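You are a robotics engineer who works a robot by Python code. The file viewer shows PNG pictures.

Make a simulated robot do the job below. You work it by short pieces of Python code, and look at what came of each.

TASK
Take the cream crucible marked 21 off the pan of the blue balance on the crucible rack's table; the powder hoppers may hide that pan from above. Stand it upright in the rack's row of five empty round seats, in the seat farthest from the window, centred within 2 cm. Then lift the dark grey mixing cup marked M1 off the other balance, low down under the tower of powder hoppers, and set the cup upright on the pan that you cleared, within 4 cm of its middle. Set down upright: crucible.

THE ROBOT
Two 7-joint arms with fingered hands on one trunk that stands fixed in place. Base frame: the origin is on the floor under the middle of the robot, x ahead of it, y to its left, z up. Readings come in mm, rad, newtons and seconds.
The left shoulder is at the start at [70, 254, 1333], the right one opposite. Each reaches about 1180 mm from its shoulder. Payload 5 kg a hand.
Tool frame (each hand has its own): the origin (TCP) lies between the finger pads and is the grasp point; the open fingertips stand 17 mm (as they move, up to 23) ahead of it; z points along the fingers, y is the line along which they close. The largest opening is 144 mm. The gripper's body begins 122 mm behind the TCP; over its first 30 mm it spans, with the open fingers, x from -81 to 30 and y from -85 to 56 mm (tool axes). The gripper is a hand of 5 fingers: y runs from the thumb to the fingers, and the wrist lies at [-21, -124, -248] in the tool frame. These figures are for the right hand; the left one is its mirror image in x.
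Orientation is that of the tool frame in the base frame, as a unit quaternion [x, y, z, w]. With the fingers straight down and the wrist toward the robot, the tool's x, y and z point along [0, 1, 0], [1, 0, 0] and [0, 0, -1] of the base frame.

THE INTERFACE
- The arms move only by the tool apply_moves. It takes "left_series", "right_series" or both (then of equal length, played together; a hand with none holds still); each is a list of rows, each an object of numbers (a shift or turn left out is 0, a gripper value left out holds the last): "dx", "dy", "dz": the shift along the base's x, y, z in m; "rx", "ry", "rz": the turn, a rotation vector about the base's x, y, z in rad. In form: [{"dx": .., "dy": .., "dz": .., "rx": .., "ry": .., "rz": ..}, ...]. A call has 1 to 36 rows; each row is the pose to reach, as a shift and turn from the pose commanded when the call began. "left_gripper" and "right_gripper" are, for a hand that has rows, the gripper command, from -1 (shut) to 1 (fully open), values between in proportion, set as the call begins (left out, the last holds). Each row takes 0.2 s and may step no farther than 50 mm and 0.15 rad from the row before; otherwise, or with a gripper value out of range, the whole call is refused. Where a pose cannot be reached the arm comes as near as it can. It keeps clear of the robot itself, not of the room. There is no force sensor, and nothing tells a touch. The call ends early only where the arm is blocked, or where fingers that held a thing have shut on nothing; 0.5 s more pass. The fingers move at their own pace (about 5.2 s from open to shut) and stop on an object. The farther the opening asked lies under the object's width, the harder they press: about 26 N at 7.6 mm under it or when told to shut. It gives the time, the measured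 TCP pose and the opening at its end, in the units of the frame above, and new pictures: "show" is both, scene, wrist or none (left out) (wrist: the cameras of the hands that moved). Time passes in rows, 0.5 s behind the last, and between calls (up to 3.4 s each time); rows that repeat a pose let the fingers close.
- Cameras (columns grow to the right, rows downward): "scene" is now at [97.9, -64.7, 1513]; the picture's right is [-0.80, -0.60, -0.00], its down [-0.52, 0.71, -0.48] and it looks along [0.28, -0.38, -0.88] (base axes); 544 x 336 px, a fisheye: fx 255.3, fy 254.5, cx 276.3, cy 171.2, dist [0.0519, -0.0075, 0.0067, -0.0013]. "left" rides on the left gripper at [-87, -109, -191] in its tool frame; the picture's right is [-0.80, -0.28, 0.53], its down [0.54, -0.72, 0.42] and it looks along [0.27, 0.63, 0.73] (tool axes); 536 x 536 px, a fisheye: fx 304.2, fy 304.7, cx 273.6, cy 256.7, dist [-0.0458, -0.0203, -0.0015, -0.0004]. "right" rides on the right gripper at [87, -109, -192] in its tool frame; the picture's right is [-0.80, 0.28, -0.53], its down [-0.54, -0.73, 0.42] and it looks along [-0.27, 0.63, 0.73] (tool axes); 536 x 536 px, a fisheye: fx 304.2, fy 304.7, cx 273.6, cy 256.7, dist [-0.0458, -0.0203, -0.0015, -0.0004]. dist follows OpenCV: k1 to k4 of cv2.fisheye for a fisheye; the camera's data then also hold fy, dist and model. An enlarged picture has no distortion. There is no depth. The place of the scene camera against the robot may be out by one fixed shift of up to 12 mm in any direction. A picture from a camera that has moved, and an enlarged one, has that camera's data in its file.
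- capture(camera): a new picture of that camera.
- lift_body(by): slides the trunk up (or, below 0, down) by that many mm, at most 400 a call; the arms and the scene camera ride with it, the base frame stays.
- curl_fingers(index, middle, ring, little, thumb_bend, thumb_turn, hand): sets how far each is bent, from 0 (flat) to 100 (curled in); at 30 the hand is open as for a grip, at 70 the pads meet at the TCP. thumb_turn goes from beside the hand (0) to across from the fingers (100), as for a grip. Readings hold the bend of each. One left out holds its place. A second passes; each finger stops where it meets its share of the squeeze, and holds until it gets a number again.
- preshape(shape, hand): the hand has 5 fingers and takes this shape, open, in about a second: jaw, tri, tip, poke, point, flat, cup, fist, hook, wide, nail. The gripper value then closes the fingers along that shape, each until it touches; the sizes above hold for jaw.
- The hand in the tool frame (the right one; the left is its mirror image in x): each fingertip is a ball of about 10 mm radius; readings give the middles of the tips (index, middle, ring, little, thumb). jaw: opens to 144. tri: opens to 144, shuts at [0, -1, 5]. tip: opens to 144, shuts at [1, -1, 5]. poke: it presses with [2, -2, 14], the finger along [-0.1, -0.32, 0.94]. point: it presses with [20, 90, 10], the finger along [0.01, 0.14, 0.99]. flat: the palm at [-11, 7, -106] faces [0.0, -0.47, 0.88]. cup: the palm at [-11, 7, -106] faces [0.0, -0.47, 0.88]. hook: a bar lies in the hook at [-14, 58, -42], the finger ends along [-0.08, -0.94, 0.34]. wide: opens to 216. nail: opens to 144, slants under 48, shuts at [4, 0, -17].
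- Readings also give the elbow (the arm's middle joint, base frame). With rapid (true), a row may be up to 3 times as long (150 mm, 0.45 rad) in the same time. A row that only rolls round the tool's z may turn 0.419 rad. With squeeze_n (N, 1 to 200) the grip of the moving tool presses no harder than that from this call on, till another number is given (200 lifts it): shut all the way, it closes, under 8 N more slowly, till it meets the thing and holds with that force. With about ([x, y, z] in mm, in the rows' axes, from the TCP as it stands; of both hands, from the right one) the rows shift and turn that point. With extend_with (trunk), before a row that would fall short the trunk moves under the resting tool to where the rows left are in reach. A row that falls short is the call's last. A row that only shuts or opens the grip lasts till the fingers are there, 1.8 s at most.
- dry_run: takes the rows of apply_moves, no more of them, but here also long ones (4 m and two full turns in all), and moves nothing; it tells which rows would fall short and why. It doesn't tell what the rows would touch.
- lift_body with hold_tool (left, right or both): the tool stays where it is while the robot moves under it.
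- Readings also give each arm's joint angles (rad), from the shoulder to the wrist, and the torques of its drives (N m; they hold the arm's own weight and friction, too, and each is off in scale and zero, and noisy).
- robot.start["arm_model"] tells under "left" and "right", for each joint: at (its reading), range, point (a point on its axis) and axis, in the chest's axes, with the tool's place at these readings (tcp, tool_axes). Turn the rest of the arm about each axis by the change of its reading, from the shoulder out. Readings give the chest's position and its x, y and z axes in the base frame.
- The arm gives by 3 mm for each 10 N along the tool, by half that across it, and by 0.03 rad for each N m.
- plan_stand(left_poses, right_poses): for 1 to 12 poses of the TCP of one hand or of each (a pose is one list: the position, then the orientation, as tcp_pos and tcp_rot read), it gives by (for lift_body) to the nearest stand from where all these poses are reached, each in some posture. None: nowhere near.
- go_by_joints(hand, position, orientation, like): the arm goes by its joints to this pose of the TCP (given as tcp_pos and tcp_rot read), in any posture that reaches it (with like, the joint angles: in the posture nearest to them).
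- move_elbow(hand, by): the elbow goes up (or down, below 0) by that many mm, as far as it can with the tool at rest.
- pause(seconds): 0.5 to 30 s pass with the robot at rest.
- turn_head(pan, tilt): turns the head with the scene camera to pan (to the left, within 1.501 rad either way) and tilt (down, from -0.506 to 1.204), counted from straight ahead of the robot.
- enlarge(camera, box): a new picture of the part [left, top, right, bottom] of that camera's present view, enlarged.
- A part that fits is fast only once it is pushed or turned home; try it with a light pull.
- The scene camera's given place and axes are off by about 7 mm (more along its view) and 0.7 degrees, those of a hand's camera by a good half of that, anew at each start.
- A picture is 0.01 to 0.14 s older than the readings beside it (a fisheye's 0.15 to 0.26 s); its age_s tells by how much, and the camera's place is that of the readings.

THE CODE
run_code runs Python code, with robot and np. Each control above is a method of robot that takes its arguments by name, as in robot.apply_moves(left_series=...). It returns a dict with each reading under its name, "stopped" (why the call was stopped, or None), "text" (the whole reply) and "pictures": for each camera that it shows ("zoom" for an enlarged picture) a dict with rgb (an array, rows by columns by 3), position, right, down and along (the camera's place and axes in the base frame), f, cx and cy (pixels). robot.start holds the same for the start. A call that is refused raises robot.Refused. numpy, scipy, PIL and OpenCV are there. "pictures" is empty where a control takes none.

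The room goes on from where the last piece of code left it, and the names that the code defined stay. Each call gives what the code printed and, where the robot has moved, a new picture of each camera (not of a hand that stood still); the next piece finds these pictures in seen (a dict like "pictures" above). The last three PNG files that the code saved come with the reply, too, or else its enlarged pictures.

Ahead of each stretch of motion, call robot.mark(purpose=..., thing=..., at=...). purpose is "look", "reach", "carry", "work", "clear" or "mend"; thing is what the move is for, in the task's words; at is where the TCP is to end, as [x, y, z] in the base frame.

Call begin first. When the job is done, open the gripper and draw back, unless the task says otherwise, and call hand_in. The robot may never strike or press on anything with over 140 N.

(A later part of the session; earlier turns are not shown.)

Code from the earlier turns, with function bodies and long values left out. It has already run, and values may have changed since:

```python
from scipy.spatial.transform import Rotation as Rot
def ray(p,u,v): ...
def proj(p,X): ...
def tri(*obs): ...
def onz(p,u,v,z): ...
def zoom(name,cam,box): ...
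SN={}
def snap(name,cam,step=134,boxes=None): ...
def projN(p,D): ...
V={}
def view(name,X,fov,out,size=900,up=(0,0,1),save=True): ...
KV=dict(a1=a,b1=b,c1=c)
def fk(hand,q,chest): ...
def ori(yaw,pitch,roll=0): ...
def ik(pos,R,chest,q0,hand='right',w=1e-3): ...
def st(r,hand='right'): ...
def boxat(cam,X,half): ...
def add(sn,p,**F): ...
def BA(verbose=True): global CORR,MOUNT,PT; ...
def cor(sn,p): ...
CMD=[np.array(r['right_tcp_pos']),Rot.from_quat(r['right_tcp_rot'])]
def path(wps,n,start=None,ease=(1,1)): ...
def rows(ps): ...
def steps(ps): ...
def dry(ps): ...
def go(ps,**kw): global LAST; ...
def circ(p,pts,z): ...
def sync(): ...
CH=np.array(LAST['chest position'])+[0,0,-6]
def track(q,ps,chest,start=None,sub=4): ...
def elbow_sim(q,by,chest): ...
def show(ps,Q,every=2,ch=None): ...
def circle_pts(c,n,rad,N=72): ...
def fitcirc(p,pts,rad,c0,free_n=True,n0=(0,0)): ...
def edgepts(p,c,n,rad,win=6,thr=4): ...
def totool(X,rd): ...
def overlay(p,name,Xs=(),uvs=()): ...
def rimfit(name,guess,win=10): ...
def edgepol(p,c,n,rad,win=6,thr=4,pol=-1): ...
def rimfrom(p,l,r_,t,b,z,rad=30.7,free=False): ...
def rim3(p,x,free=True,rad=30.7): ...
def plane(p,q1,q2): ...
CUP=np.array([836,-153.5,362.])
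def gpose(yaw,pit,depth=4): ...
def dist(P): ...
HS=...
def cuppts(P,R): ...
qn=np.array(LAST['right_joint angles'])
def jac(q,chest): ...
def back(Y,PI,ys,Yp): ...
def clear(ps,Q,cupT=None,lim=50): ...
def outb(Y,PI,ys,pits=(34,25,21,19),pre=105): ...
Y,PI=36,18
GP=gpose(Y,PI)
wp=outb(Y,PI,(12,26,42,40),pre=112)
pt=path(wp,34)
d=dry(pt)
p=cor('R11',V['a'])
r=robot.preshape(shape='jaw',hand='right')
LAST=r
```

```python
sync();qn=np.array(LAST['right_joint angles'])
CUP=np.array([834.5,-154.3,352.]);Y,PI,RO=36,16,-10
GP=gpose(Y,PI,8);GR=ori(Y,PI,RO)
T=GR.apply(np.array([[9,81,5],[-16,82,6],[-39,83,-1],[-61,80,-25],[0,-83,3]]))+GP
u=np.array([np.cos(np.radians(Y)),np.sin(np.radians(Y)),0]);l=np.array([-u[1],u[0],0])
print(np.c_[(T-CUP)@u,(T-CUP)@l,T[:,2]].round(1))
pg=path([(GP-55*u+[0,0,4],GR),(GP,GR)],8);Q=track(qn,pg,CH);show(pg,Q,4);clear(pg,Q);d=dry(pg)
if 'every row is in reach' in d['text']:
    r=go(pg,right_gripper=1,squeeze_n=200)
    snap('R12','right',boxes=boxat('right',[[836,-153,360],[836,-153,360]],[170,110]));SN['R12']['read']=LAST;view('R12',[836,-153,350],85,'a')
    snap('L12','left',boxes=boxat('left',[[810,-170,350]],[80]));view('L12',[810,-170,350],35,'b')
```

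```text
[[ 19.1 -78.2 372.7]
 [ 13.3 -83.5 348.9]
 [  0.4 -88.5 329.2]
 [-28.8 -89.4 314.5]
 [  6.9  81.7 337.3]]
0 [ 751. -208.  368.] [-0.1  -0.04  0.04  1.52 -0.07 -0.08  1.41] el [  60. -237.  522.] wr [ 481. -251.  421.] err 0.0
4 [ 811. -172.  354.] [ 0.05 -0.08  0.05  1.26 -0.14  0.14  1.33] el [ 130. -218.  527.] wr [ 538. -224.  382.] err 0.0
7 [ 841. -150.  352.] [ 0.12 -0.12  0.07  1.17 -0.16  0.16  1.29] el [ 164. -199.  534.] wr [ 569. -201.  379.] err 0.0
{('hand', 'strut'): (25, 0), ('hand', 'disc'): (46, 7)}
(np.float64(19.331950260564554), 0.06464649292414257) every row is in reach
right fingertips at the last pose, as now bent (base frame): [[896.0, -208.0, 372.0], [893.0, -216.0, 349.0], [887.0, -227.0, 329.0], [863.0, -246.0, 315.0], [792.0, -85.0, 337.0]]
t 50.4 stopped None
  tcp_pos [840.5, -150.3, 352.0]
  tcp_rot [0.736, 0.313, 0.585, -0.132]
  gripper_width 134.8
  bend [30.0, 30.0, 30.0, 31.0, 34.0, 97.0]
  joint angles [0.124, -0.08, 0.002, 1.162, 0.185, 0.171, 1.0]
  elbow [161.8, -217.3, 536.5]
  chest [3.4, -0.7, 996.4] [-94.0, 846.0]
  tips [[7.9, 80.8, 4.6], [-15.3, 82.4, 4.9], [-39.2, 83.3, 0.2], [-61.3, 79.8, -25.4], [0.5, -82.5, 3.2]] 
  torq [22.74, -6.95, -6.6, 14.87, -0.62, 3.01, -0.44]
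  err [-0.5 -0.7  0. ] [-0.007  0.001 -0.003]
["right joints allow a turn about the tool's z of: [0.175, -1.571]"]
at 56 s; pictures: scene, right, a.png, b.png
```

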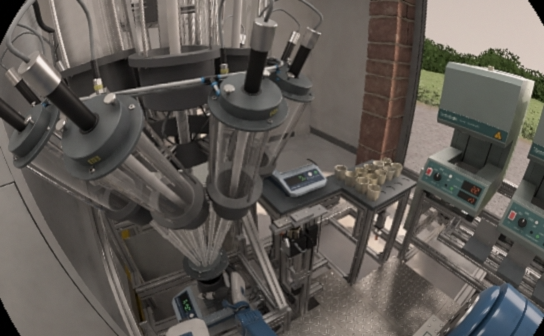

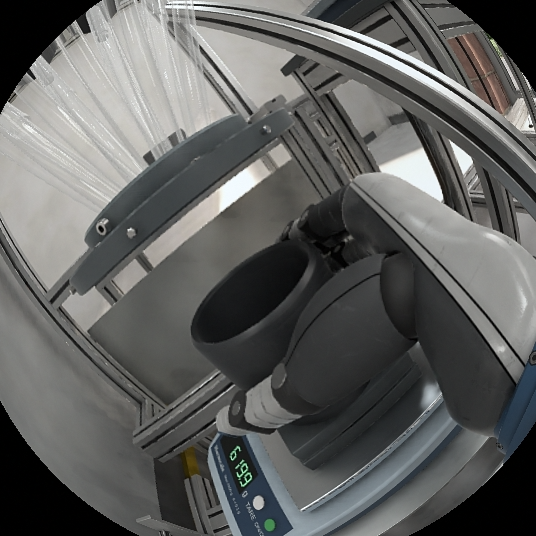

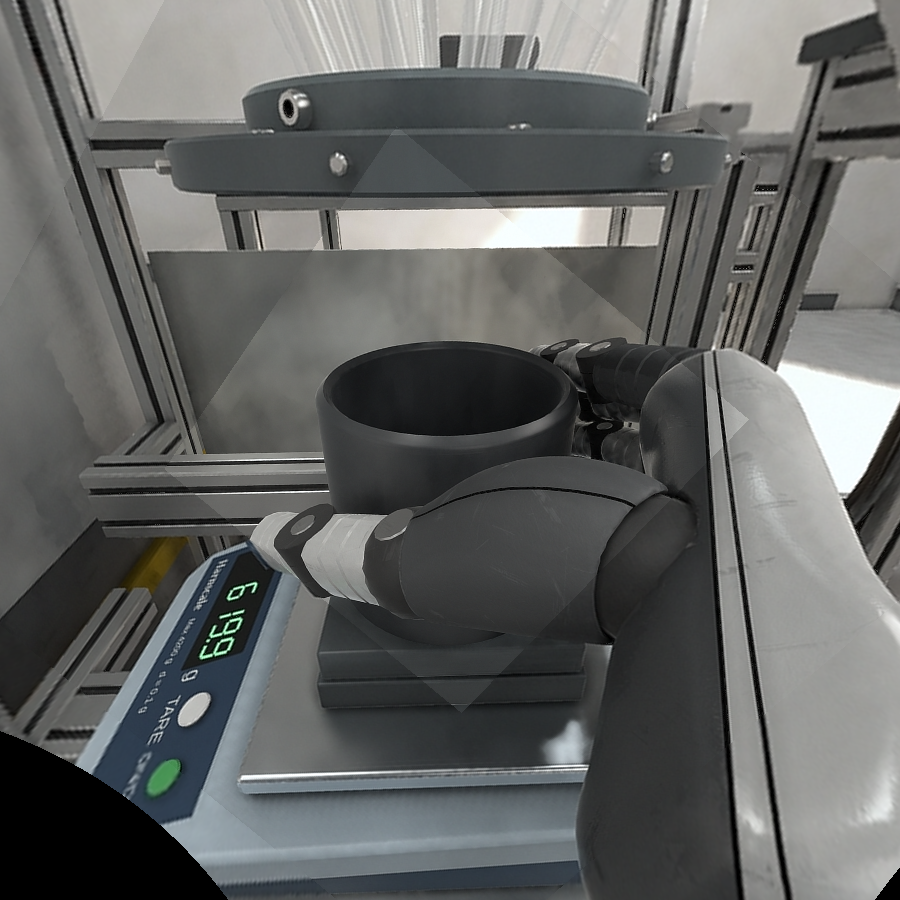

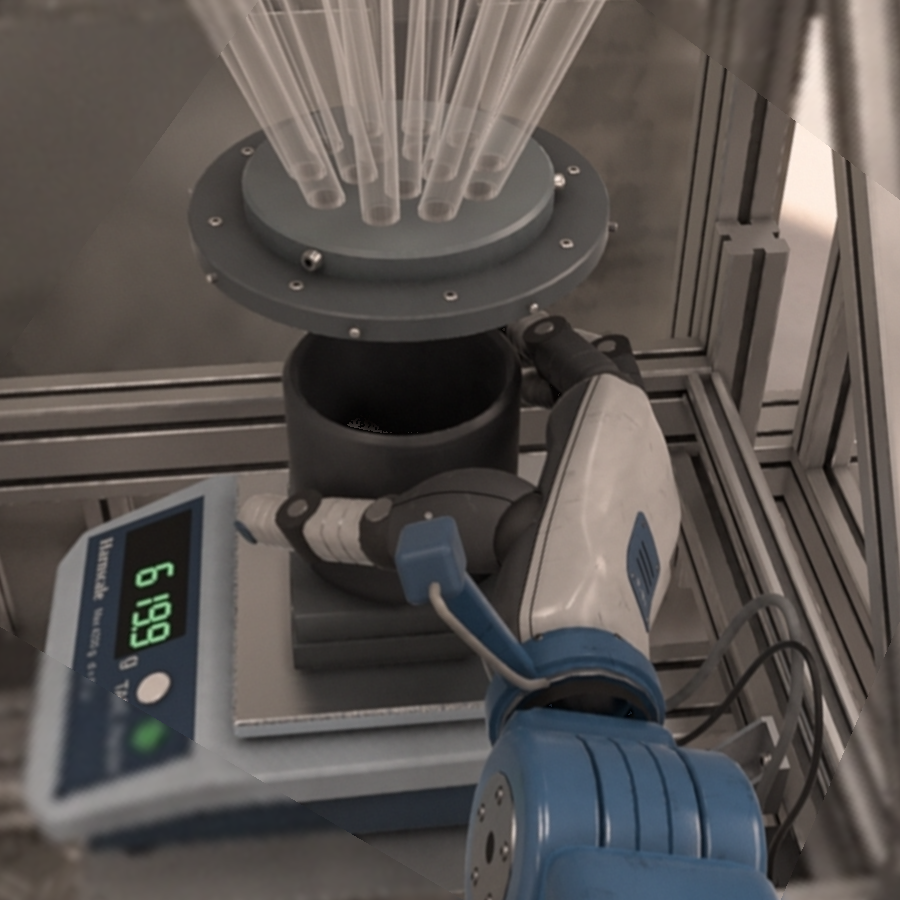

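```python
KV.update(a12=V['a'],b12=V['b'])
r=go([(CMD[0],CMD[1])],right_gripper=-1)
snap('R13','right',boxes=boxat('right',[[836,-153,360],[836,-153,360]],[170,110]));SN['R13']['read']=LAST;view('R13',[836,-153,350],85,'a')
snap('L13','left',boxes=boxat('left',[[810,-170,350]],[80]));view('L13',[810,-170,350],35,'b')
qn=np.array(LAST['right_joint angles']);CT=cuppts(GP+[1.5,.8,0],GR)
def back(ys,Yp):
    o=lambda y:ori(y,PI,RO)
    return [(GP+[-4,0,22],o(Y)),([670,-185,385],o(ys[0])),([510,-305,465],o(ys[1])),([485,-500,670],o(ys[2])),([600,-635,835],o(ys[3])),([850,-685,825],o(ys[4])),([1075,-677,790],o(Yp))]
for yb in ((38,42,36,28,26),(37,40,32,25,25),(38,44,40,32,28)):
    pc=path(back(yb,26),36);Qc=track(qn,pc,CH);print(yb);show(pc,Qc,4);clear(pc[2:],Qc[2:],CT);dry(pc)
```

```text
t 60.6 stopped None
  tcp_pos [839.9, -150.5, 351.0]
  tcp_rot [0.737, 0.312, 0.584, -0.134]
  gripper_width 106.3
  bend [41.0, 42.0, 45.0, 37.0, 40.0, 99.0]
  joint angles [0.122, -0.08, 0.002, 1.164, 0.183, 0.168, 1.002]
  elbow [159.1, -215.6, 538.4]
  chest [3.4, -0.7, 996.4] [-94.0, 846.0]
  tips [[8.6, 61.3, 6.1], [-16.4, 60.1, 5.1], [-39.1, 55.8, 0.0], [-59.6, 71.9, -22.4], [2.0, -63.1, 5.1]] 
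  torq [23.8, -4.81, -4.41, 14.83, -0.57, 3.4, -0.24]
  err [-1.1 -0.9 -1. ] [-0.004  0.005 -0.002]
["right joints allow a turn about the tool's z of: [0.175, -1.571]"]
(38, 42, 36, 28, 26)
0 [ 840. -150.  358.] [ 0.12 -0.08  0.    1.19  0.19  0.15  1.  ] el [ 160. -215.  532.] wr [ 568. -201.  385.] err 0.0
4 [ 759. -162.  381.] [-0.08 -0.05 -0.01  1.46  0.2   0.07  1.02] el [  69. -227.  522.] wr [ 487. -217.  408.] err 0.0
8 [ 577. -232.  412.] [-0.47  0.17 -0.03  1.84  0.28  0.09  1.12] el [-105. -330.  563.] wr [ 310. -304.  440.] err 0.0
12 [ 500. -351.  506.] [-0.72  0.42  0.15  2.08  0.41  0.08  1.27] el [-184. -448.  649.] wr [ 233. -428.  534.] err 0.0
16 [ 485. -481.  648.] [-0.91  0.56  0.53  2.26  0.58 -0.05  1.44] el [-216. -517.  731.] wr [ 214. -536.  676.] err 0.0
20 [ 543. -597.  800.] [-0.86  0.75  0.87  2.26  0.73 -0.33  1.61] el [-161. -590.  763.] wr [ 267. -621.  827.] err 0.0
24 [ 682. -662.  833.] [-0.48  0.97  0.64  1.99  0.62 -0.44  1.74] el [ -17. -651.  761.] wr [ 405. -669.  861.] err 0.0
28 [ 875. -685.  823.] [ 0.29  1.04 -0.05  1.53  0.55 -0.39  1.74] el [ 173. -654.  773.] wr [ 598. -688.  851.] err 0.0
32 [1032. -681.  799.] [ 0.85  0.86 -0.53  0.99  0.75 -0.22  1.47] el [ 331. -595.  805.] wr [ 755. -684.  826.] err 0.0
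35 [1075. -677.  790.] [ 1.05  0.81 -0.81  0.76  0.99 -0.1   1.35] el [ 379. -573.  843.] wr [ 798. -680.  817.] err 0.0
{('hand', 'disc'): (22, 0), ('cup', 'lowbal'): (25, 0), ('cup', 'bal'): (27, 33), ('cup', 'plate'): (44, 19), ('hand', 'swing'): (45, 9)}
(np.float64(54.75042941753705), 0.03198118208890362) every row is in reach
right fingertips at the last pose, as now bent (base frame): [[1111.0, -727.0, 806.0], [1106.0, -732.0, 783.0], [1095.0, -738.0, 763.0], [1079.0, -766.0, 752.0], [1050.0, -621.0, 779.0]]
(37, 40, 32, 25, 25)
0 [ 840. -150.  358.] [ 0.12 -0.08  0.    1.19  0.19  0.15  1.  ] el [ 160. -215.  532.] wr [ 568. -201.  385.] err 0.0
4 [ 759. -162.  381.] [-0.08 -0.06 -0.01  1.46  0.19  0.07  1.01] el [  69. -223.  523.] wr [ 487. -215.  408.] err 0.0
8 [ 577. -232.  412.] [-0.47  0.13 -0.01  1.84  0.27  0.08  1.11] el [-108. -312.  561.] wr [ 308. -296.  440.] err 0.0
12 [ 500. -351.  506.] [-0.72  0.36  0.16  2.09  0.4   0.05  1.25] el [-190. -422.  640.] wr [ 231. -417.  534.] err 0.0
16 [ 485. -481.  648.] [-0.86  0.46  0.53  2.29  0.55 -0.13  1.4 ] el [-220. -475.  698.] wr [ 211. -517.  676.] err 0.0
20 [ 543. -597.  800.] [-0.74  0.66  0.84  2.3   0.67 -0.45  1.58] el [-150. -559.  713.] wr [ 266. -602.  827.] err 0.0
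24 [ 682. -662.  833.] [-0.4   0.9   0.62  2.01  0.61 -0.51  1.68] el [  -7. -633.  729.] wr [ 405. -660.  861.] err 0.0
28 [ 875. -685.  823.] [ 0.28  0.98  0.01  1.54  0.56 -0.43  1.66] el [ 178. -640.  751.] wr [ 598. -683.  851.] err 0.0
32 [1032. -681.  799.] [ 0.82  0.83 -0.45  0.99  0.76 -0.25  1.39] el [ 333. -587.  794.] wr [ 755. -682.  826.] err 0.0
35 [1075. -677.  790.] [ 1.02  0.79 -0.73  0.76  1.05 -0.12  1.22] el [ 379. -569.  835.] wr [ 798. -680.  817.] err 0.0
{('hand', 'disc'): (22, 0), ('cup', 'lowbal'): (25, 0), ('cup', 'bal'): (27, 33), ('cup', 'plate'): (43, 19), ('hand', 'swing'): (46, 9), ('cup', 'swing'): (47, 17)}
(np.float64(54.75042941753705), 0.030750824047596777) every row is in reach
right fingertips at the last pose, as now bent (base frame): [[1111.0, -727.0, 806.0], [1106.0, -732.0, 783.0], [1095.0, -738.0, 763.0], [1079.0, -766.0, 752.0], [1050.0, -621.0, 779.0]]
(38, 44, 40, 32, 28)
0 [ 840. -150.  358.] [ 0.12 -0.08  0.    1.19  0.19  0.15  1.  ] el [ 160. -215.  532.] wr [ 568. -201.  385.] err 0.0
4 [ 759. -162.  381.] [-0.08 -0.06 -0.01  1.46  0.2   0.07  1.02] el [  69. -227.  522.] wr [ 487. -217.  408.] err 0.0
8 [ 577. -232.  412.] [-0.47  0.19 -0.04  1.83  0.29  0.09  1.13] el [-103. -340.  564.] wr [ 311. -308.  440.] err 0.0
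12 [ 500. -351.  506.] [-0.73  0.48  0.13  2.07  0.43  0.1   1.3 ] el [-177. -472.  659.] wr [ 237. -438.  534.] err 0.0
16 [ 485. -481.  648.] [-0.97  0.66  0.53  2.23  0.6   0.03  1.48] el [-206. -555.  764.] wr [ 218. -554.  676.] err 0.0
20 [ 543. -597.  800.] [-1.03  0.85  0.92  2.21  0.77 -0.17  1.66] el [-163. -623.  825.] wr [ 270. -642.  827.] err 0.0
24 [ 682. -662.  833.] [-0.61  1.07  0.68  1.95  0.66 -0.32  1.79] el [ -24. -673.  807.] wr [ 406. -685.  861.] err 0.0
28 [ 875. -685.  823.] [ 0.31  1.11 -0.15  1.51  0.56 -0.32  1.82] el [ 169. -669.  801.] wr [ 598. -696.  851.] err 0.0
32 [1032. -681.  799.] [ 0.88  0.88 -0.61  0.99  0.73 -0.2   1.55] el [ 330. -601.  815.] wr [ 755. -685.  826.] err 0.0
35 [1075. -677.  790.] [ 1.07  0.82 -0.88  0.76  0.92 -0.09  1.47] el [ 378. -576.  849.] wr [ 798. -680.  817.] err 0.0
{('hand', 'disc'): (22, 0), ('cup', 'lowbal'): (25, 0), ('cup', 'bal'): (27, 33), ('hand', 'swing'): (44, 9), ('cup', 'plate'): (46, 19), ('cup', 'post'): (49, 11)}
(np.float64(54.75042941753705), 0.03128987392193886) every row is in reach
right fingertips at the last pose, as now bent (base frame): [[1111.0, -727.0, 806.0], [1106.0, -732.0, 783.0], [1095.0, -738.0, 763.0], [1079.0, -766.0, 752.0], [1050.0, -621.0, 779.0]]
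at 61 s; pictures: scene, right, a.png, b.png
```

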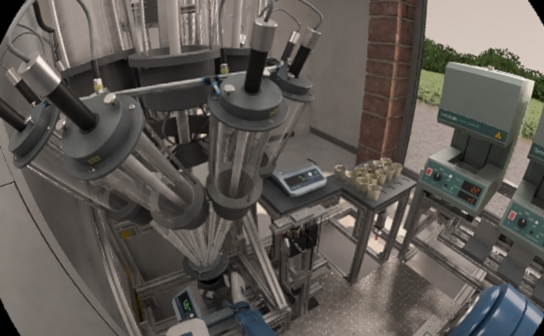

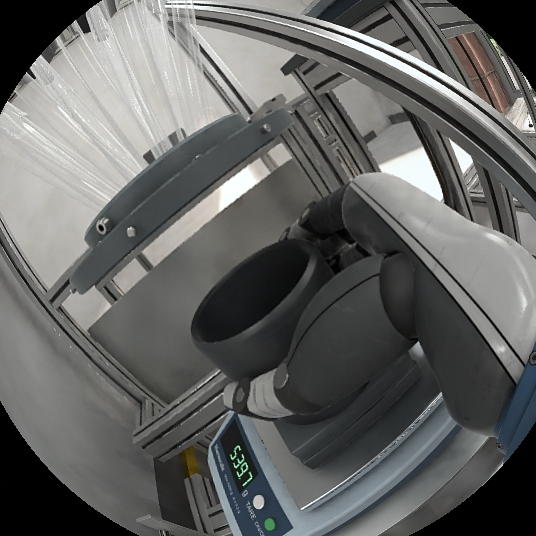

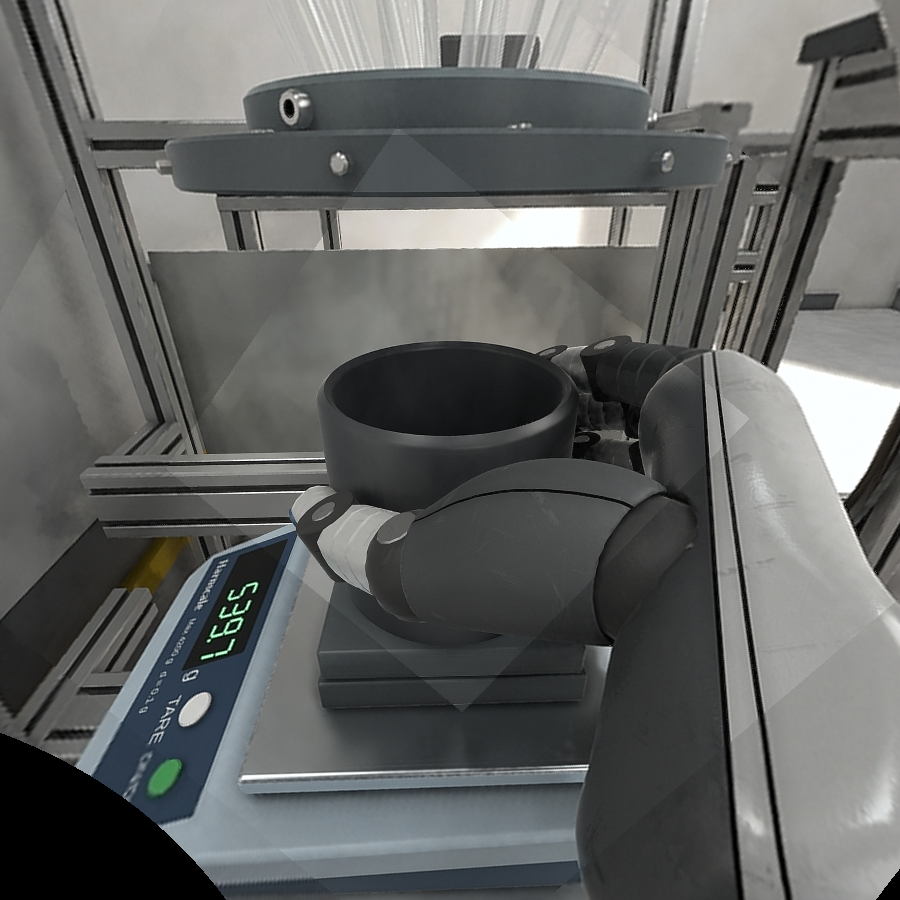

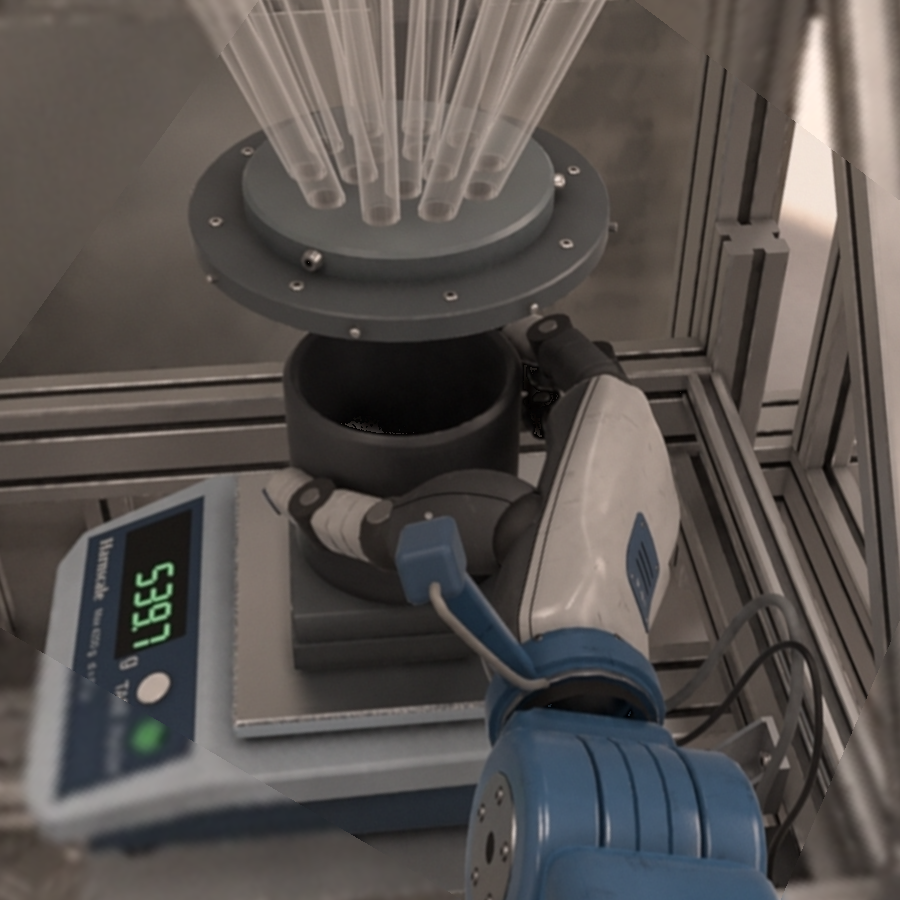

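```python
KV.update(a13=V['a'],b13=V['b'])
robot.mark(purpose='carry',thing='dark grey mixing cup marked M1',at=[1077,-677,762])
r=go(path([(GP+[-4,0,26],GR)],5))
def handview(name,out='a'):
    rd=LAST;R=Rot.from_quat(rd['right_tcp_rot']);r13=SN['R13']['read'];R13=Rot.from_quat(r13['right_tcp_rot'])
    X=R.apply(totool([836,-153,350],r13))+rd['right_tcp_pos'];X2=R.apply(totool([836,-153,360],r13))+rd['right_tcp_pos']
    snap(name,'right',boxes=boxat('right',[X2,X2],[170,110]));SN[name]['read']=rd
    return view(name,X,85,out,up=(R*R13.inv()).apply([0,0,1]))
handview('R14')
snap('L14','left',boxes=boxat('left',[[810,-170,350]],[80]));view('L14',[810,-170,350],35,'b');
```

```text
t 62.2 stopped None
  tcp_pos [837.1, -151.7, 377.6]
  tcp_rot [0.737, 0.312, 0.584, -0.134]
  gripper_width 104.4
  bend [41.0, 42.0, 45.0, 42.0, 41.0, 99.0]
  joint angles [0.094, -0.086, 0.003, 1.26, 0.286, 0.105, 0.892]
  elbow [147.7, -213.8, 536.1]
  chest [3.8, -0.8, 996.8] [-94.0, 846.0]
  tips [[7.9, 61.5, 5.5], [-16.4, 60.1, 5.1], [-39.3, 57.1, 0.0], [-61.1, 63.3, -18.7], [-1.4, -64.4, 5.0]] 
  torq [27.25, -6.37, -6.68, 18.8, -0.21, 4.26, 0.13]
  err [ 0.1 -2.1 -0.4] [-0.004  0.005 -0.002]
["right joints allow a turn about the tool's z of: [0.0, -4.887]"]
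at 62 s; pictures: scene, right, a.png, b.png
```

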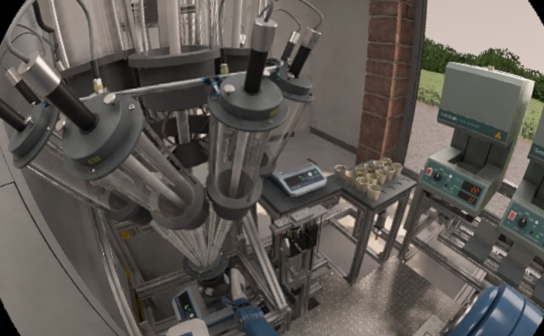

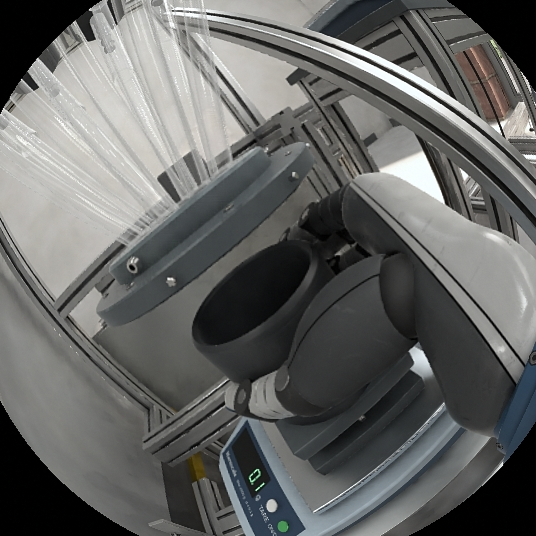

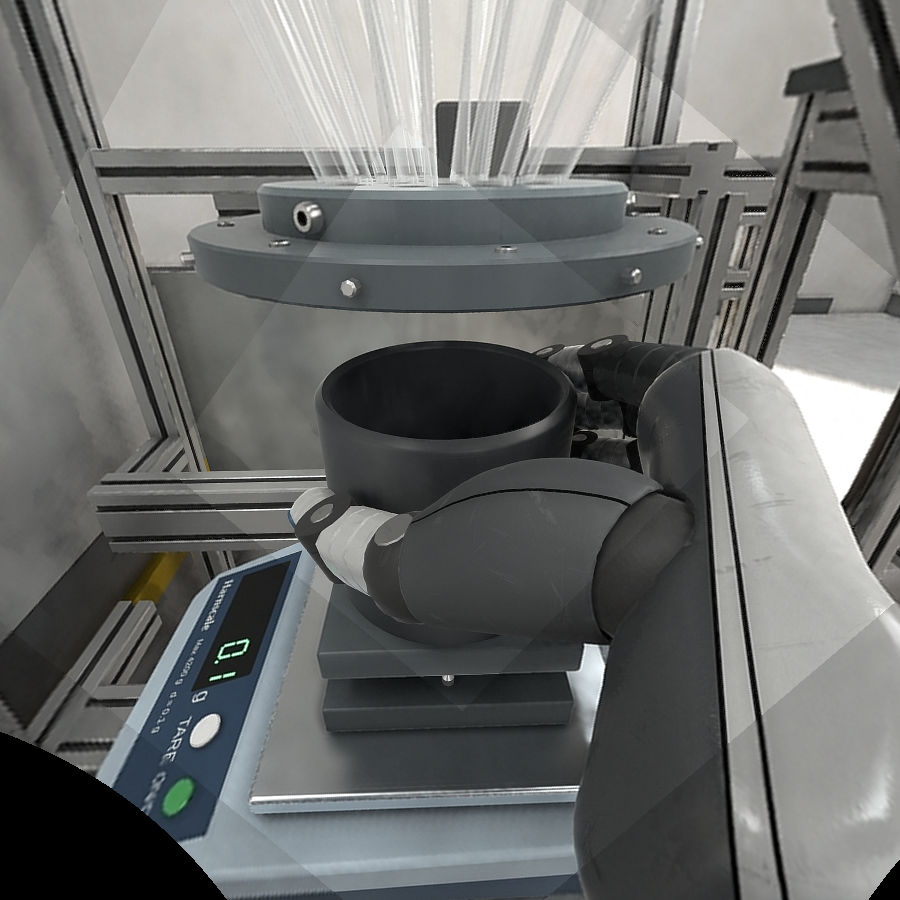

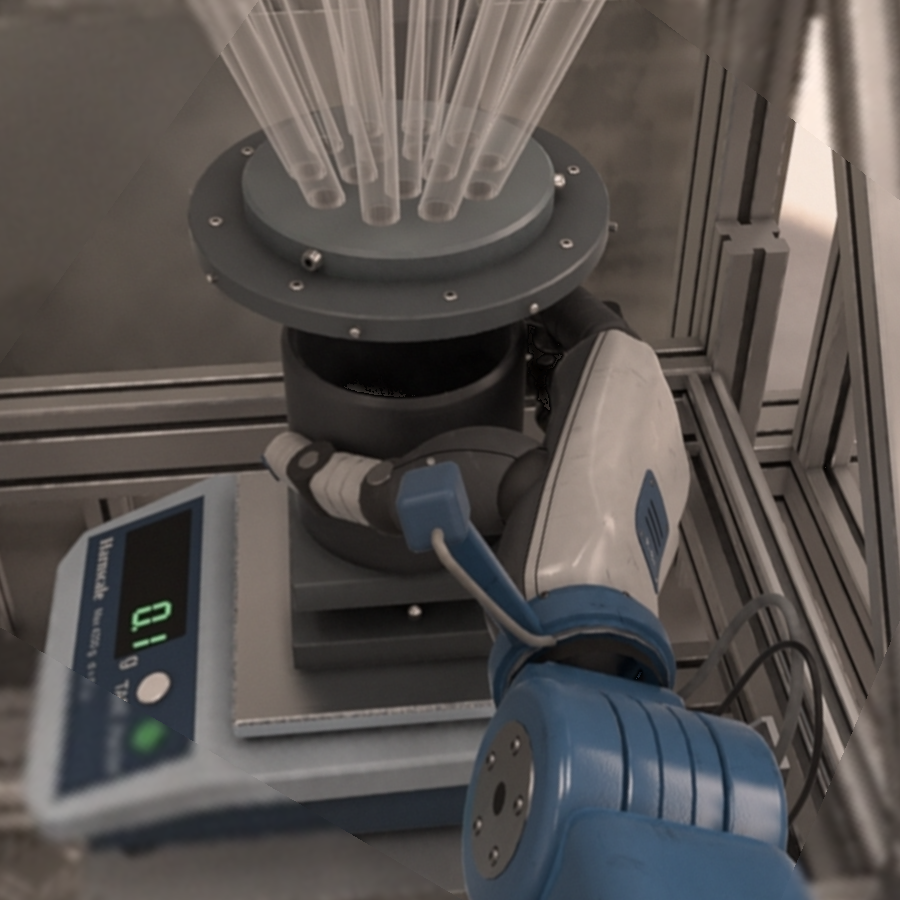

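```python
KV.update(a14=V['a'])
p=cor('R14',V['a']);pl=cor('L14',V['b'])
def onx(p,u,v,x):
    o,d=ray(p,u,v);return (o+d*(x-o[0])/d[0]).round(1)
print('foot top',onx(p,318,651,771),onx(p,582,644,770),'foot bottom',onx(p,320,680,771),onx(p,580,670,770))
print('plate top',onx(p,324,709,775),'bottom',onx(p,326,733,775),'ball',tri((p,448,679),(pl,415,611)),tri((p,448,674),(pl,415,605)))
view('R14',[790,-153,280],25,'c')
qn=np.array(LAST['right_joint angles'])
def cuppts(P,R):
    X=[[834.5+a*59,-154.3+b*59,z] for a in(-1,0,1) for b in(-1,0,1) for z in(267,286)]+list(circle_pts(np.array([834.5,-154.3,386]),[0,0,1],56,8))
    return R.inv().apply(np.array(X)-P)
CT=cuppts(GP,GR);o=lambda y:ori(y,PI,RO)
wc=[([675,-183,388],o(37)),([510,-305,465],o(40)),([485,-500,660],o(32)),([605,-640,812],o(25)),([830,-680,800],o(24))]
pc=path(wc,36);pc2=pc+path([([1060,-677,778],o(24)),([1078,-677,742],o(24))],10,start=pc[-1]);Qc=track(qn,pc2,CH);show(pc2,Qc,5);clear(pc2,Qc,CT,70);dry(pc);dry(pc2[1::2]);
```

```text
foot top [771.  -96.6 314.2] [ 770.  -210.1  314.8] foot bottom [771.  -94.7 294.6] [ 770.  -211.5  297.1]
plate top [775.  -92.  266.6] bottom [775.  -90.3 246.5] ball (array([ 777.9, -153.5,  281.9]), [1.3, 1.3]) (array([ 776.5, -153.4,  287.4]), [1.3, 1.3])
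0 [ 833. -150.  378.] [ 0.08 -0.08  0.    1.28  0.29  0.09  0.9 ] el [ 145. -214.  529.] wr [ 560. -201.  405.] err 0.0
5 [ 711. -172.  384.] [-0.18 -0.03 -0.02  1.57  0.31  0.07  0.92] el [  21. -237.  525.] wr [ 440. -226.  412.] err 0.0
10 [ 547. -255.  430.] [-0.55  0.2  -0.    1.91  0.4   0.09  1.04] el [-137. -344.  580.] wr [ 278. -322.  457.] err 0.0
15 [ 495. -378.  531.] [-0.75  0.39  0.22  2.14  0.53  0.03  1.18] el [-198. -436.  653.] wr [ 225. -439.  559.] err 0.0
20 [ 486. -509.  669.] [-0.86  0.47  0.6   2.3   0.68 -0.17  1.33] el [-219. -481.  702.] wr [ 210. -539.  697.] err 0.0
25 [ 576. -625.  803.] [-0.61  0.68  0.8   2.21  0.72 -0.5   1.5 ] el [-108. -568.  694.] wr [ 299. -626.  831.] err 0.0
30 [ 726. -672.  809.] [-0.2   0.85  0.49  1.9   0.61 -0.53  1.57] el [  42. -615.  696.] wr [ 449. -666.  837.] err 0.0
35 [ 830. -680.  800.] [ 0.12  0.87  0.22  1.66  0.56 -0.49  1.55] el [ 142. -614.  702.] wr [ 553. -673.  827.] err 0.0
40 [ 990. -678.  793.] [ 0.63  0.77 -0.15  1.19  0.59 -0.37  1.4 ] el [ 298. -576.  739.] wr [ 713. -671.  821.] err 0.0
45 [1078. -677.  742.] [ 0.96  0.72 -0.62  0.69  1.01 -0.08  1.15] el [ 388. -545.  808.] wr [ 801. -670.  769.] err 0.0
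{('cup', 'bal'): (0, 45), ('hand', 'disc'): (20, 0), ('hand', 'bal'): (31, 45), ('cup', 'plate'): (37, 25), ('cup', 'swing'): (42, 23), ('cup', 'lowbal'): (43, 0), ('hand', 'swing'): (45, 13), ('cup', 'disc'): (48, 5), ('hand', 'tube5'): (49, 0), ('hand', 'tube6'): (51, 0), ('cup', 'post'): (52, 14), ('arm', 'plate'): (54, 45), ('hand', 'post'): (57, 13), ('hand', 'tube7'): (58, 0), ('cup', 'tube4'): (60, 4), ('hand', 'tube4'): (62, 0), ('cup', 'tube6'): (62, 2), ('cup', 'tube7'): (63, 0), ('cup', 'tube5'): (63, 3), ('cup', 'tube3'): (63, 4), ('hand', 'strut'): (64, 5)}
(np.float64(43.56484275485665), 0.02446712593337869) every row is in reach
right fingertips at the last pose, as now bent (base frame): [[864.0, -730.0, 816.0], [859.0, -736.0, 793.0], [848.0, -742.0, 773.0], [831.0, -762.0, 759.0], [806.0, -623.0, 787.0]]
(np.float64(85.99395589921762), 0.047280182813405285) every row is in reach
right fingertips at the last pose, as now bent (base frame): [[1112.0, -727.0, 758.0], [1107.0, -733.0, 735.0], [1096.0, -739.0, 715.0], [1079.0, -759.0, 701.0], [1054.0, -620.0, 729.0]]
at 62 s; pictures: scene, c.png
```

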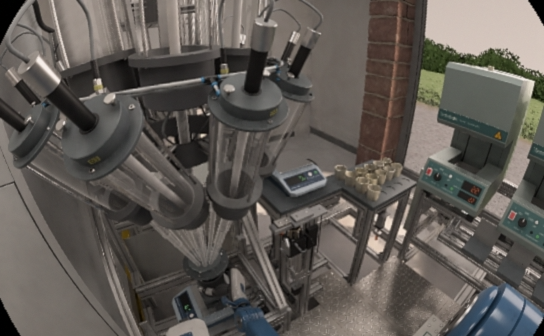

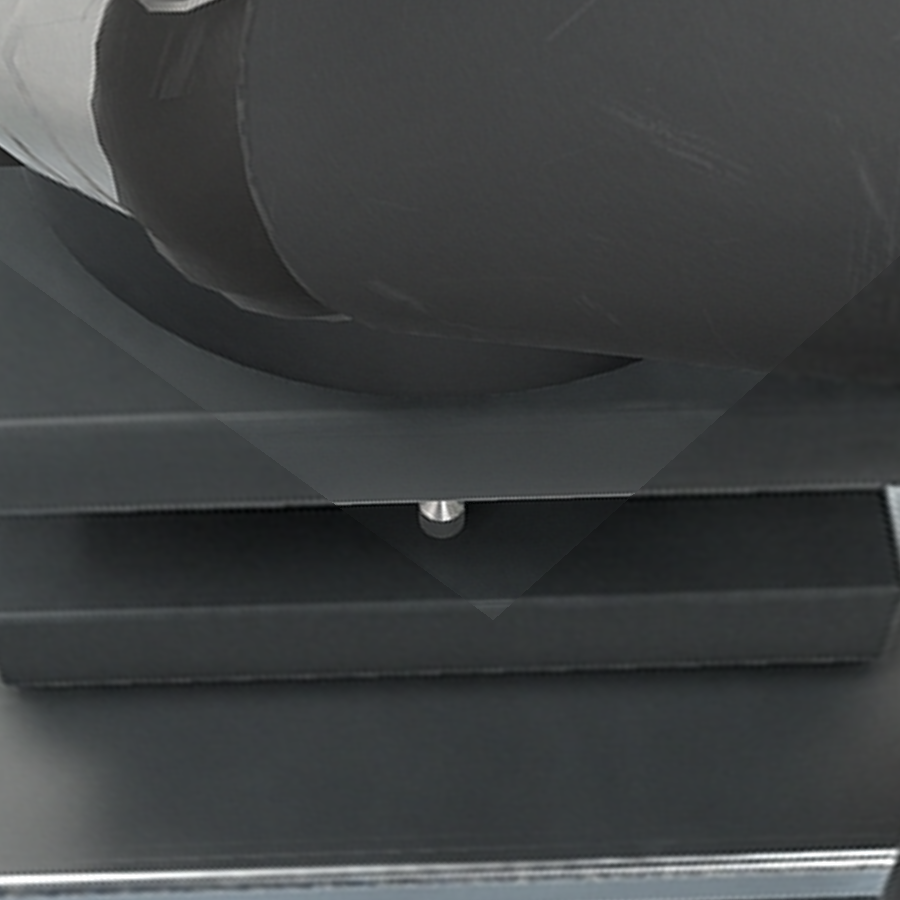

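```python
r=go(pc)
handview('R15')
snap('R15b','right',boxes=boxat('right',[[1030,-660,660]],[90]));view('R15b',[1030,-680,660],50,'b')
snap('S15','scene',boxes=boxat('scene',[[900,-690,700]],[55]));view('S15',[900,-690,700],26,'c');
```

```text
t 70.6 stopped None
  tcp_pos [830.6, -681.2, 798.9]
  tcp_rot [0.765, 0.234, 0.596, -0.075]
  gripper_width 103.3
  bend [42.0, 43.0, 45.0, 46.0, 41.0, 99.0]
  joint angles [0.197, 0.677, 0.36, 1.669, 0.649, -0.611, 1.23]
  elbow [171.5, -557.4, 653.1]
  chest [3.1, -2.6, 996.4] [-94.0, 846.0]
  tips [[7.9, 61.5, 5.5], [-16.4, 60.1, 5.1], [-39.0, 55.9, -0.1], [-57.7, 53.4, -16.1], [0.6, -64.1, 5.6]] 
  torq [27.44, 29.71, 8.62, 15.99, 0.02, 4.5, 0.27]
  err [ 0.6 -1.2 -1.1] [0.001 0.004 0.002]
["right joints allow a turn about the tool's z of: [2.618, -5.934]"]
at 71 s; pictures: scene, right, a.png, b.png, c.png
```

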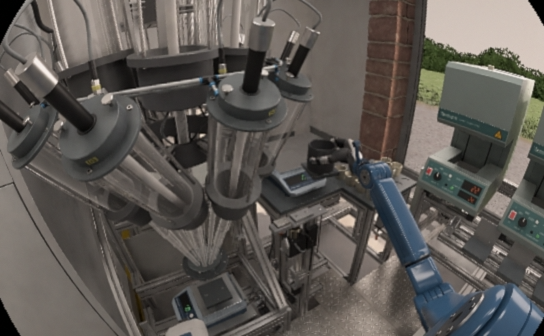

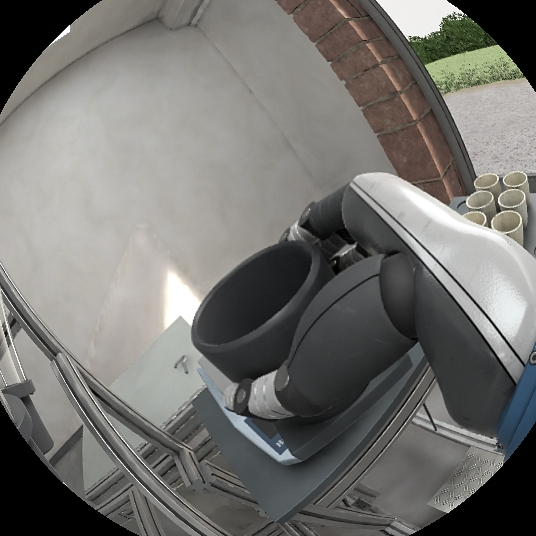

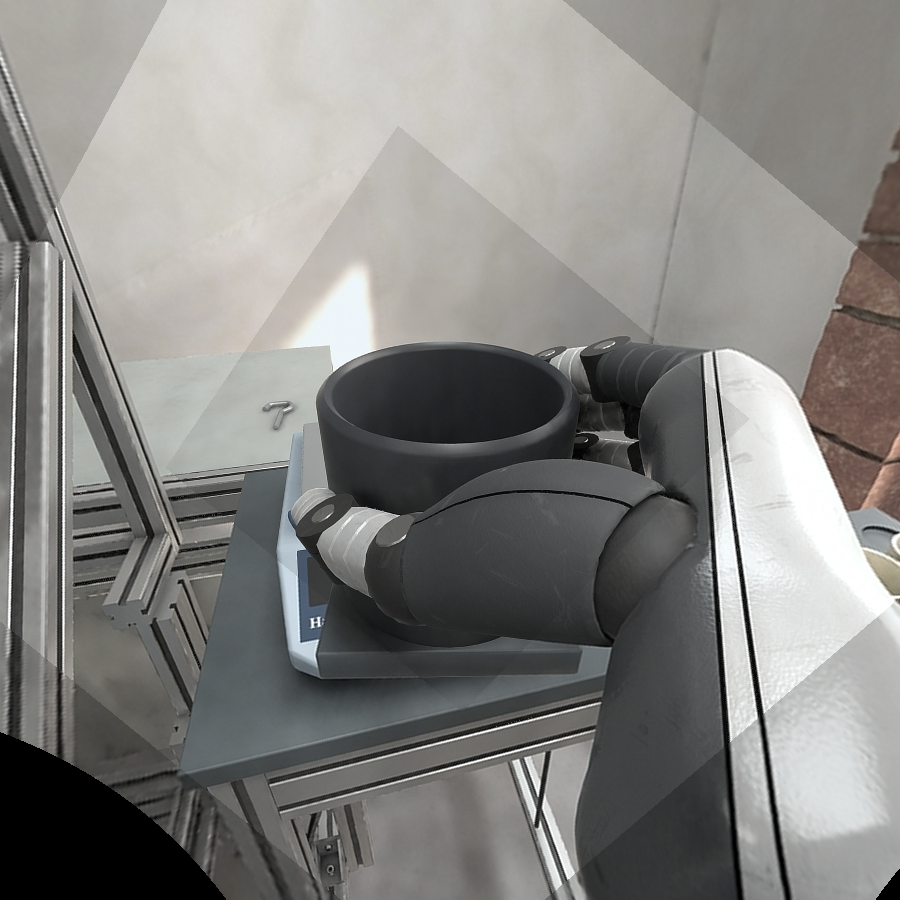

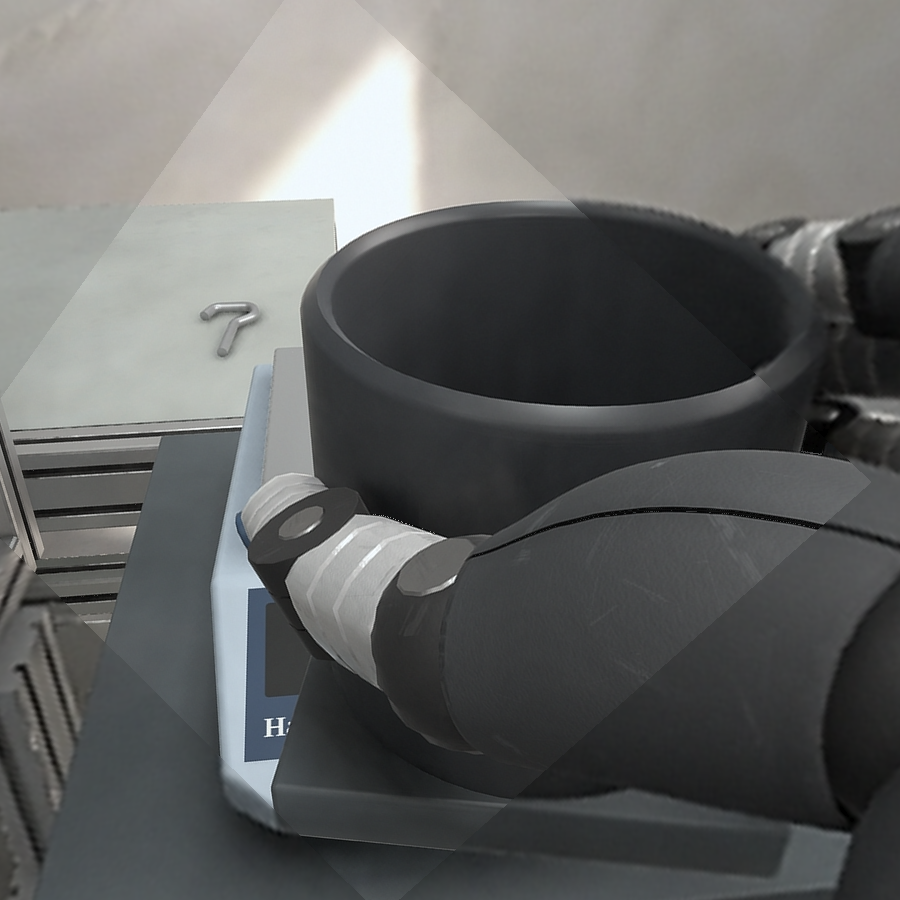

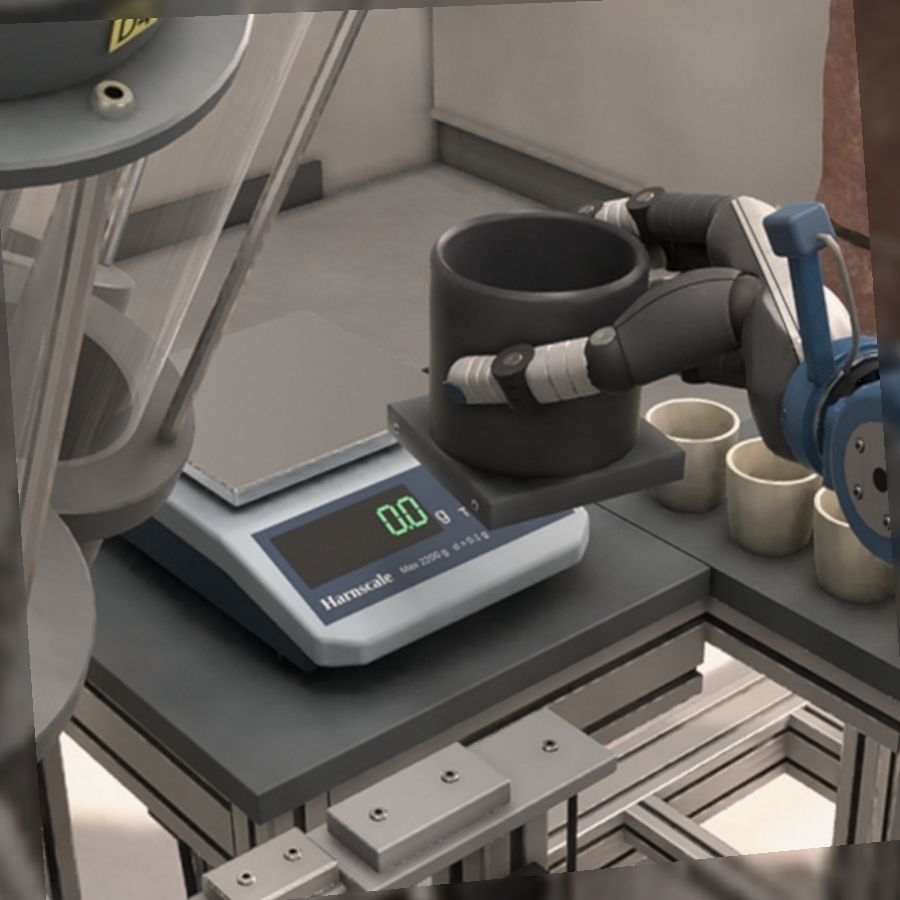

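```python
KV.update(a15=V['a'],c15=V['c'])
qn=np.array(LAST['right_joint angles'])
PAN=np.array([1071,-680.,659.5])
for Yp in (24,28,31):
    u=np.array([np.cos(np.radians(Yp)),np.sin(np.radians(Yp)),0]);E=PAN+8*u+[0,0,84]
    pp=path([(E+[-90,-6,50],ori(Yp,PI+1,RO)),(E+[-3,0,26],ori(Yp,PI+1.5,RO)),(E,ori(Yp,PI+1.5,RO))],14);Q=track(qn,pp,CH);show(pp,Q,4);clear(pp,Q,CT,90);dry(pp)
# rim lean from inner edge, before and now
for nm,key,pts in (('R13','a13',[(331,394),(567,394),(449,347),(449,436),(370,421),(528,421),(380,358),(518,358)]),('R15','a15',[(330,400),(566,400),(449,349),(449,443),(370,428),(528,428),(380,361),(518,361)])):
    p=cor(nm,KV[key]);rd=SN[nm]['read'];c0=np.array(rd['right_tcp_pos'])+[-7,-4,35]
    x,sd=fitcirc(p,pts,50,c0)
    for w in (5,3):
        e=edgepol(p,x[:3],[x[3],x[4],1],50,w,1.5,+1);x,sd=fitcirc(p,e,50,x[:3])
    print(nm,x,round(sd,2),len(e),totool(x[:3],rd))
overlay(p,'a',[],e)
```

```text
0 [ 836. -680.  800.] [ 0.22  0.68  0.35  1.64  0.66 -0.6   1.22] el [ 180. -557.  652.] wr [ 559. -674.  828.] err 0.0
4 [ 922. -683.  798.] [ 0.44  0.67  0.19  1.41  0.64 -0.55  1.17] el [ 258. -548.  680.] wr [ 645. -676.  828.] err 0.0
8 [1017. -682.  790.] [ 0.71  0.63  0.02  1.07  0.69 -0.44  1.04] el [ 344. -529.  728.] wr [ 741. -675.  823.] err 0.0
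12 [1078. -677.  751.] [ 0.9   0.6  -0.17  0.72  0.96 -0.26  0.78] el [ 399. -510.  777.] wr [ 802. -670.  785.] err 0.0
13 [1078. -677.  744.] [ 0.9   0.6  -0.18  0.7   1.   -0.24  0.75] el [ 399. -510.  777.] wr [ 802. -670.  777.] err 0.0
{('cup', 'bal'): (0, 13), ('hand', 'bal'): (33, 13), ('arm', 'plate'): (44, 13), ('arm', 'swing'): (78, 13), ('cup', 'plate'): (80, 0), ('arm', 'bal'): (83, 13), ('cup', 'table'): (85, 13)}
(np.float64(28.27360765141296), 0.00289123583579896) every row is in reach
right fingertips at the last pose, as now bent (base frame): [[1112.0, -727.0, 760.0], [1107.0, -733.0, 737.0], [1095.0, -738.0, 716.0], [1077.0, -748.0, 702.0], [1054.0, -620.0, 731.0]]
0 [ 836. -680.  800.] [ 0.22  0.69  0.34  1.64  0.67 -0.6   1.22] el [ 180. -559.  653.] wr [ 559. -675.  828.] err 0.0
4 [ 922. -682.  798.] [ 0.44  0.73  0.14  1.37  0.79 -0.51  1.1 ] el [ 251. -568.  695.] wr [ 645. -690.  828.] err 0.0
8 [1017. -681.  790.] [ 0.73  0.69 -0.06  1.02  0.94 -0.41  0.88] el [ 340. -548.  746.] wr [ 741. -694.  823.] err 0.0
12 [1078. -676.  751.] [ 0.94  0.59 -0.14  0.64  1.32 -0.31  0.38] el [ 407. -510.  790.] wr [ 802. -689.  785.] err 0.0
13 [1078. -676.  744.] [ 0.94  0.59 -0.13  0.62  1.36 -0.31  0.33] el [ 408. -508.  789.] wr [ 802. -689.  777.] err 0.0
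{('cup', 'bal'): (0, 13), ('hand', 'bal'): (33, 13), ('arm', 'plate'): (51, 13), ('cup', 'plate'): (80, 0), ('arm', 'bal'): (83, 13), ('arm', 'swing'): (84, 13), ('cup', 'table'): (85, 13)}
(np.float64(28.242457615987785), 0.014738495060611796) every row is in reach
right fingertips at the last pose, as now bent (base frame): [[1115.0, -724.0, 760.0], [1111.0, -730.0, 737.0], [1099.0, -736.0, 716.0], [1081.0, -748.0, 702.0], [1050.0, -621.0, 731.0]]
0 [ 836. -680.  800.] [ 0.21  0.69  0.34  1.64  0.67 -0.6   1.22] el [ 179. -560.  654.] wr [ 559. -676.  828.] err 0.0
4 [ 922. -682.  798.] [ 0.45  0.77  0.1   1.35  0.91 -0.49  1.03] el [ 247. -581.  707.] wr [ 646. -701.  828.] err 0.0
8 [1017. -681.  790.] [ 0.75  0.71 -0.1   0.97  1.14 -0.42  0.71] el [ 341. -556.  757.] wr [ 742. -708.  823.] err 0.0
12 [1078. -676.  751.] [ 0.98  0.58 -0.07  0.56  1.46 -0.39  0.14] el [ 417. -505.  801.] wr [ 803. -703.  785.] err 0.0
13 [1078. -676.  744.] [ 0.98  0.57 -0.05  0.54  1.49 -0.39  0.1 ] el [ 419. -503.  801.] wr [ 803. -703.  777.] err 0.0
{('cup', 'bal'): (0, 13), ('hand', 'bal'): (33, 13), ('arm', 'plate'): (58, 13), ('cup', 'plate'): (80, 0), ('arm', 'bal'): (82, 13), ('cup', 'table'): (85, 13)}
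(np.float64(28.216414821632842), 0.0255363927489113) every row is in reach
right fingertips at the last pose, as now bent (base frame): [[1118.0, -722.0, 760.0], [1113.0, -728.0, 737.0], [1102.0, -735.0, 716.0], [1085.0, -747.0, 702.0], [1047.0, -622.0, 731.0]]
R13 [ 834.405 -153.182  384.514    0.016   -0.003] 0.38 72 [ 30.178   4.271 -15.219]
R15 [ 822.974 -682.758  831.508   -0.016   -0.013] 0.38 72 [ 29.058   3.31  -16.388]
at 71 s; pictures: scene, a.png
```

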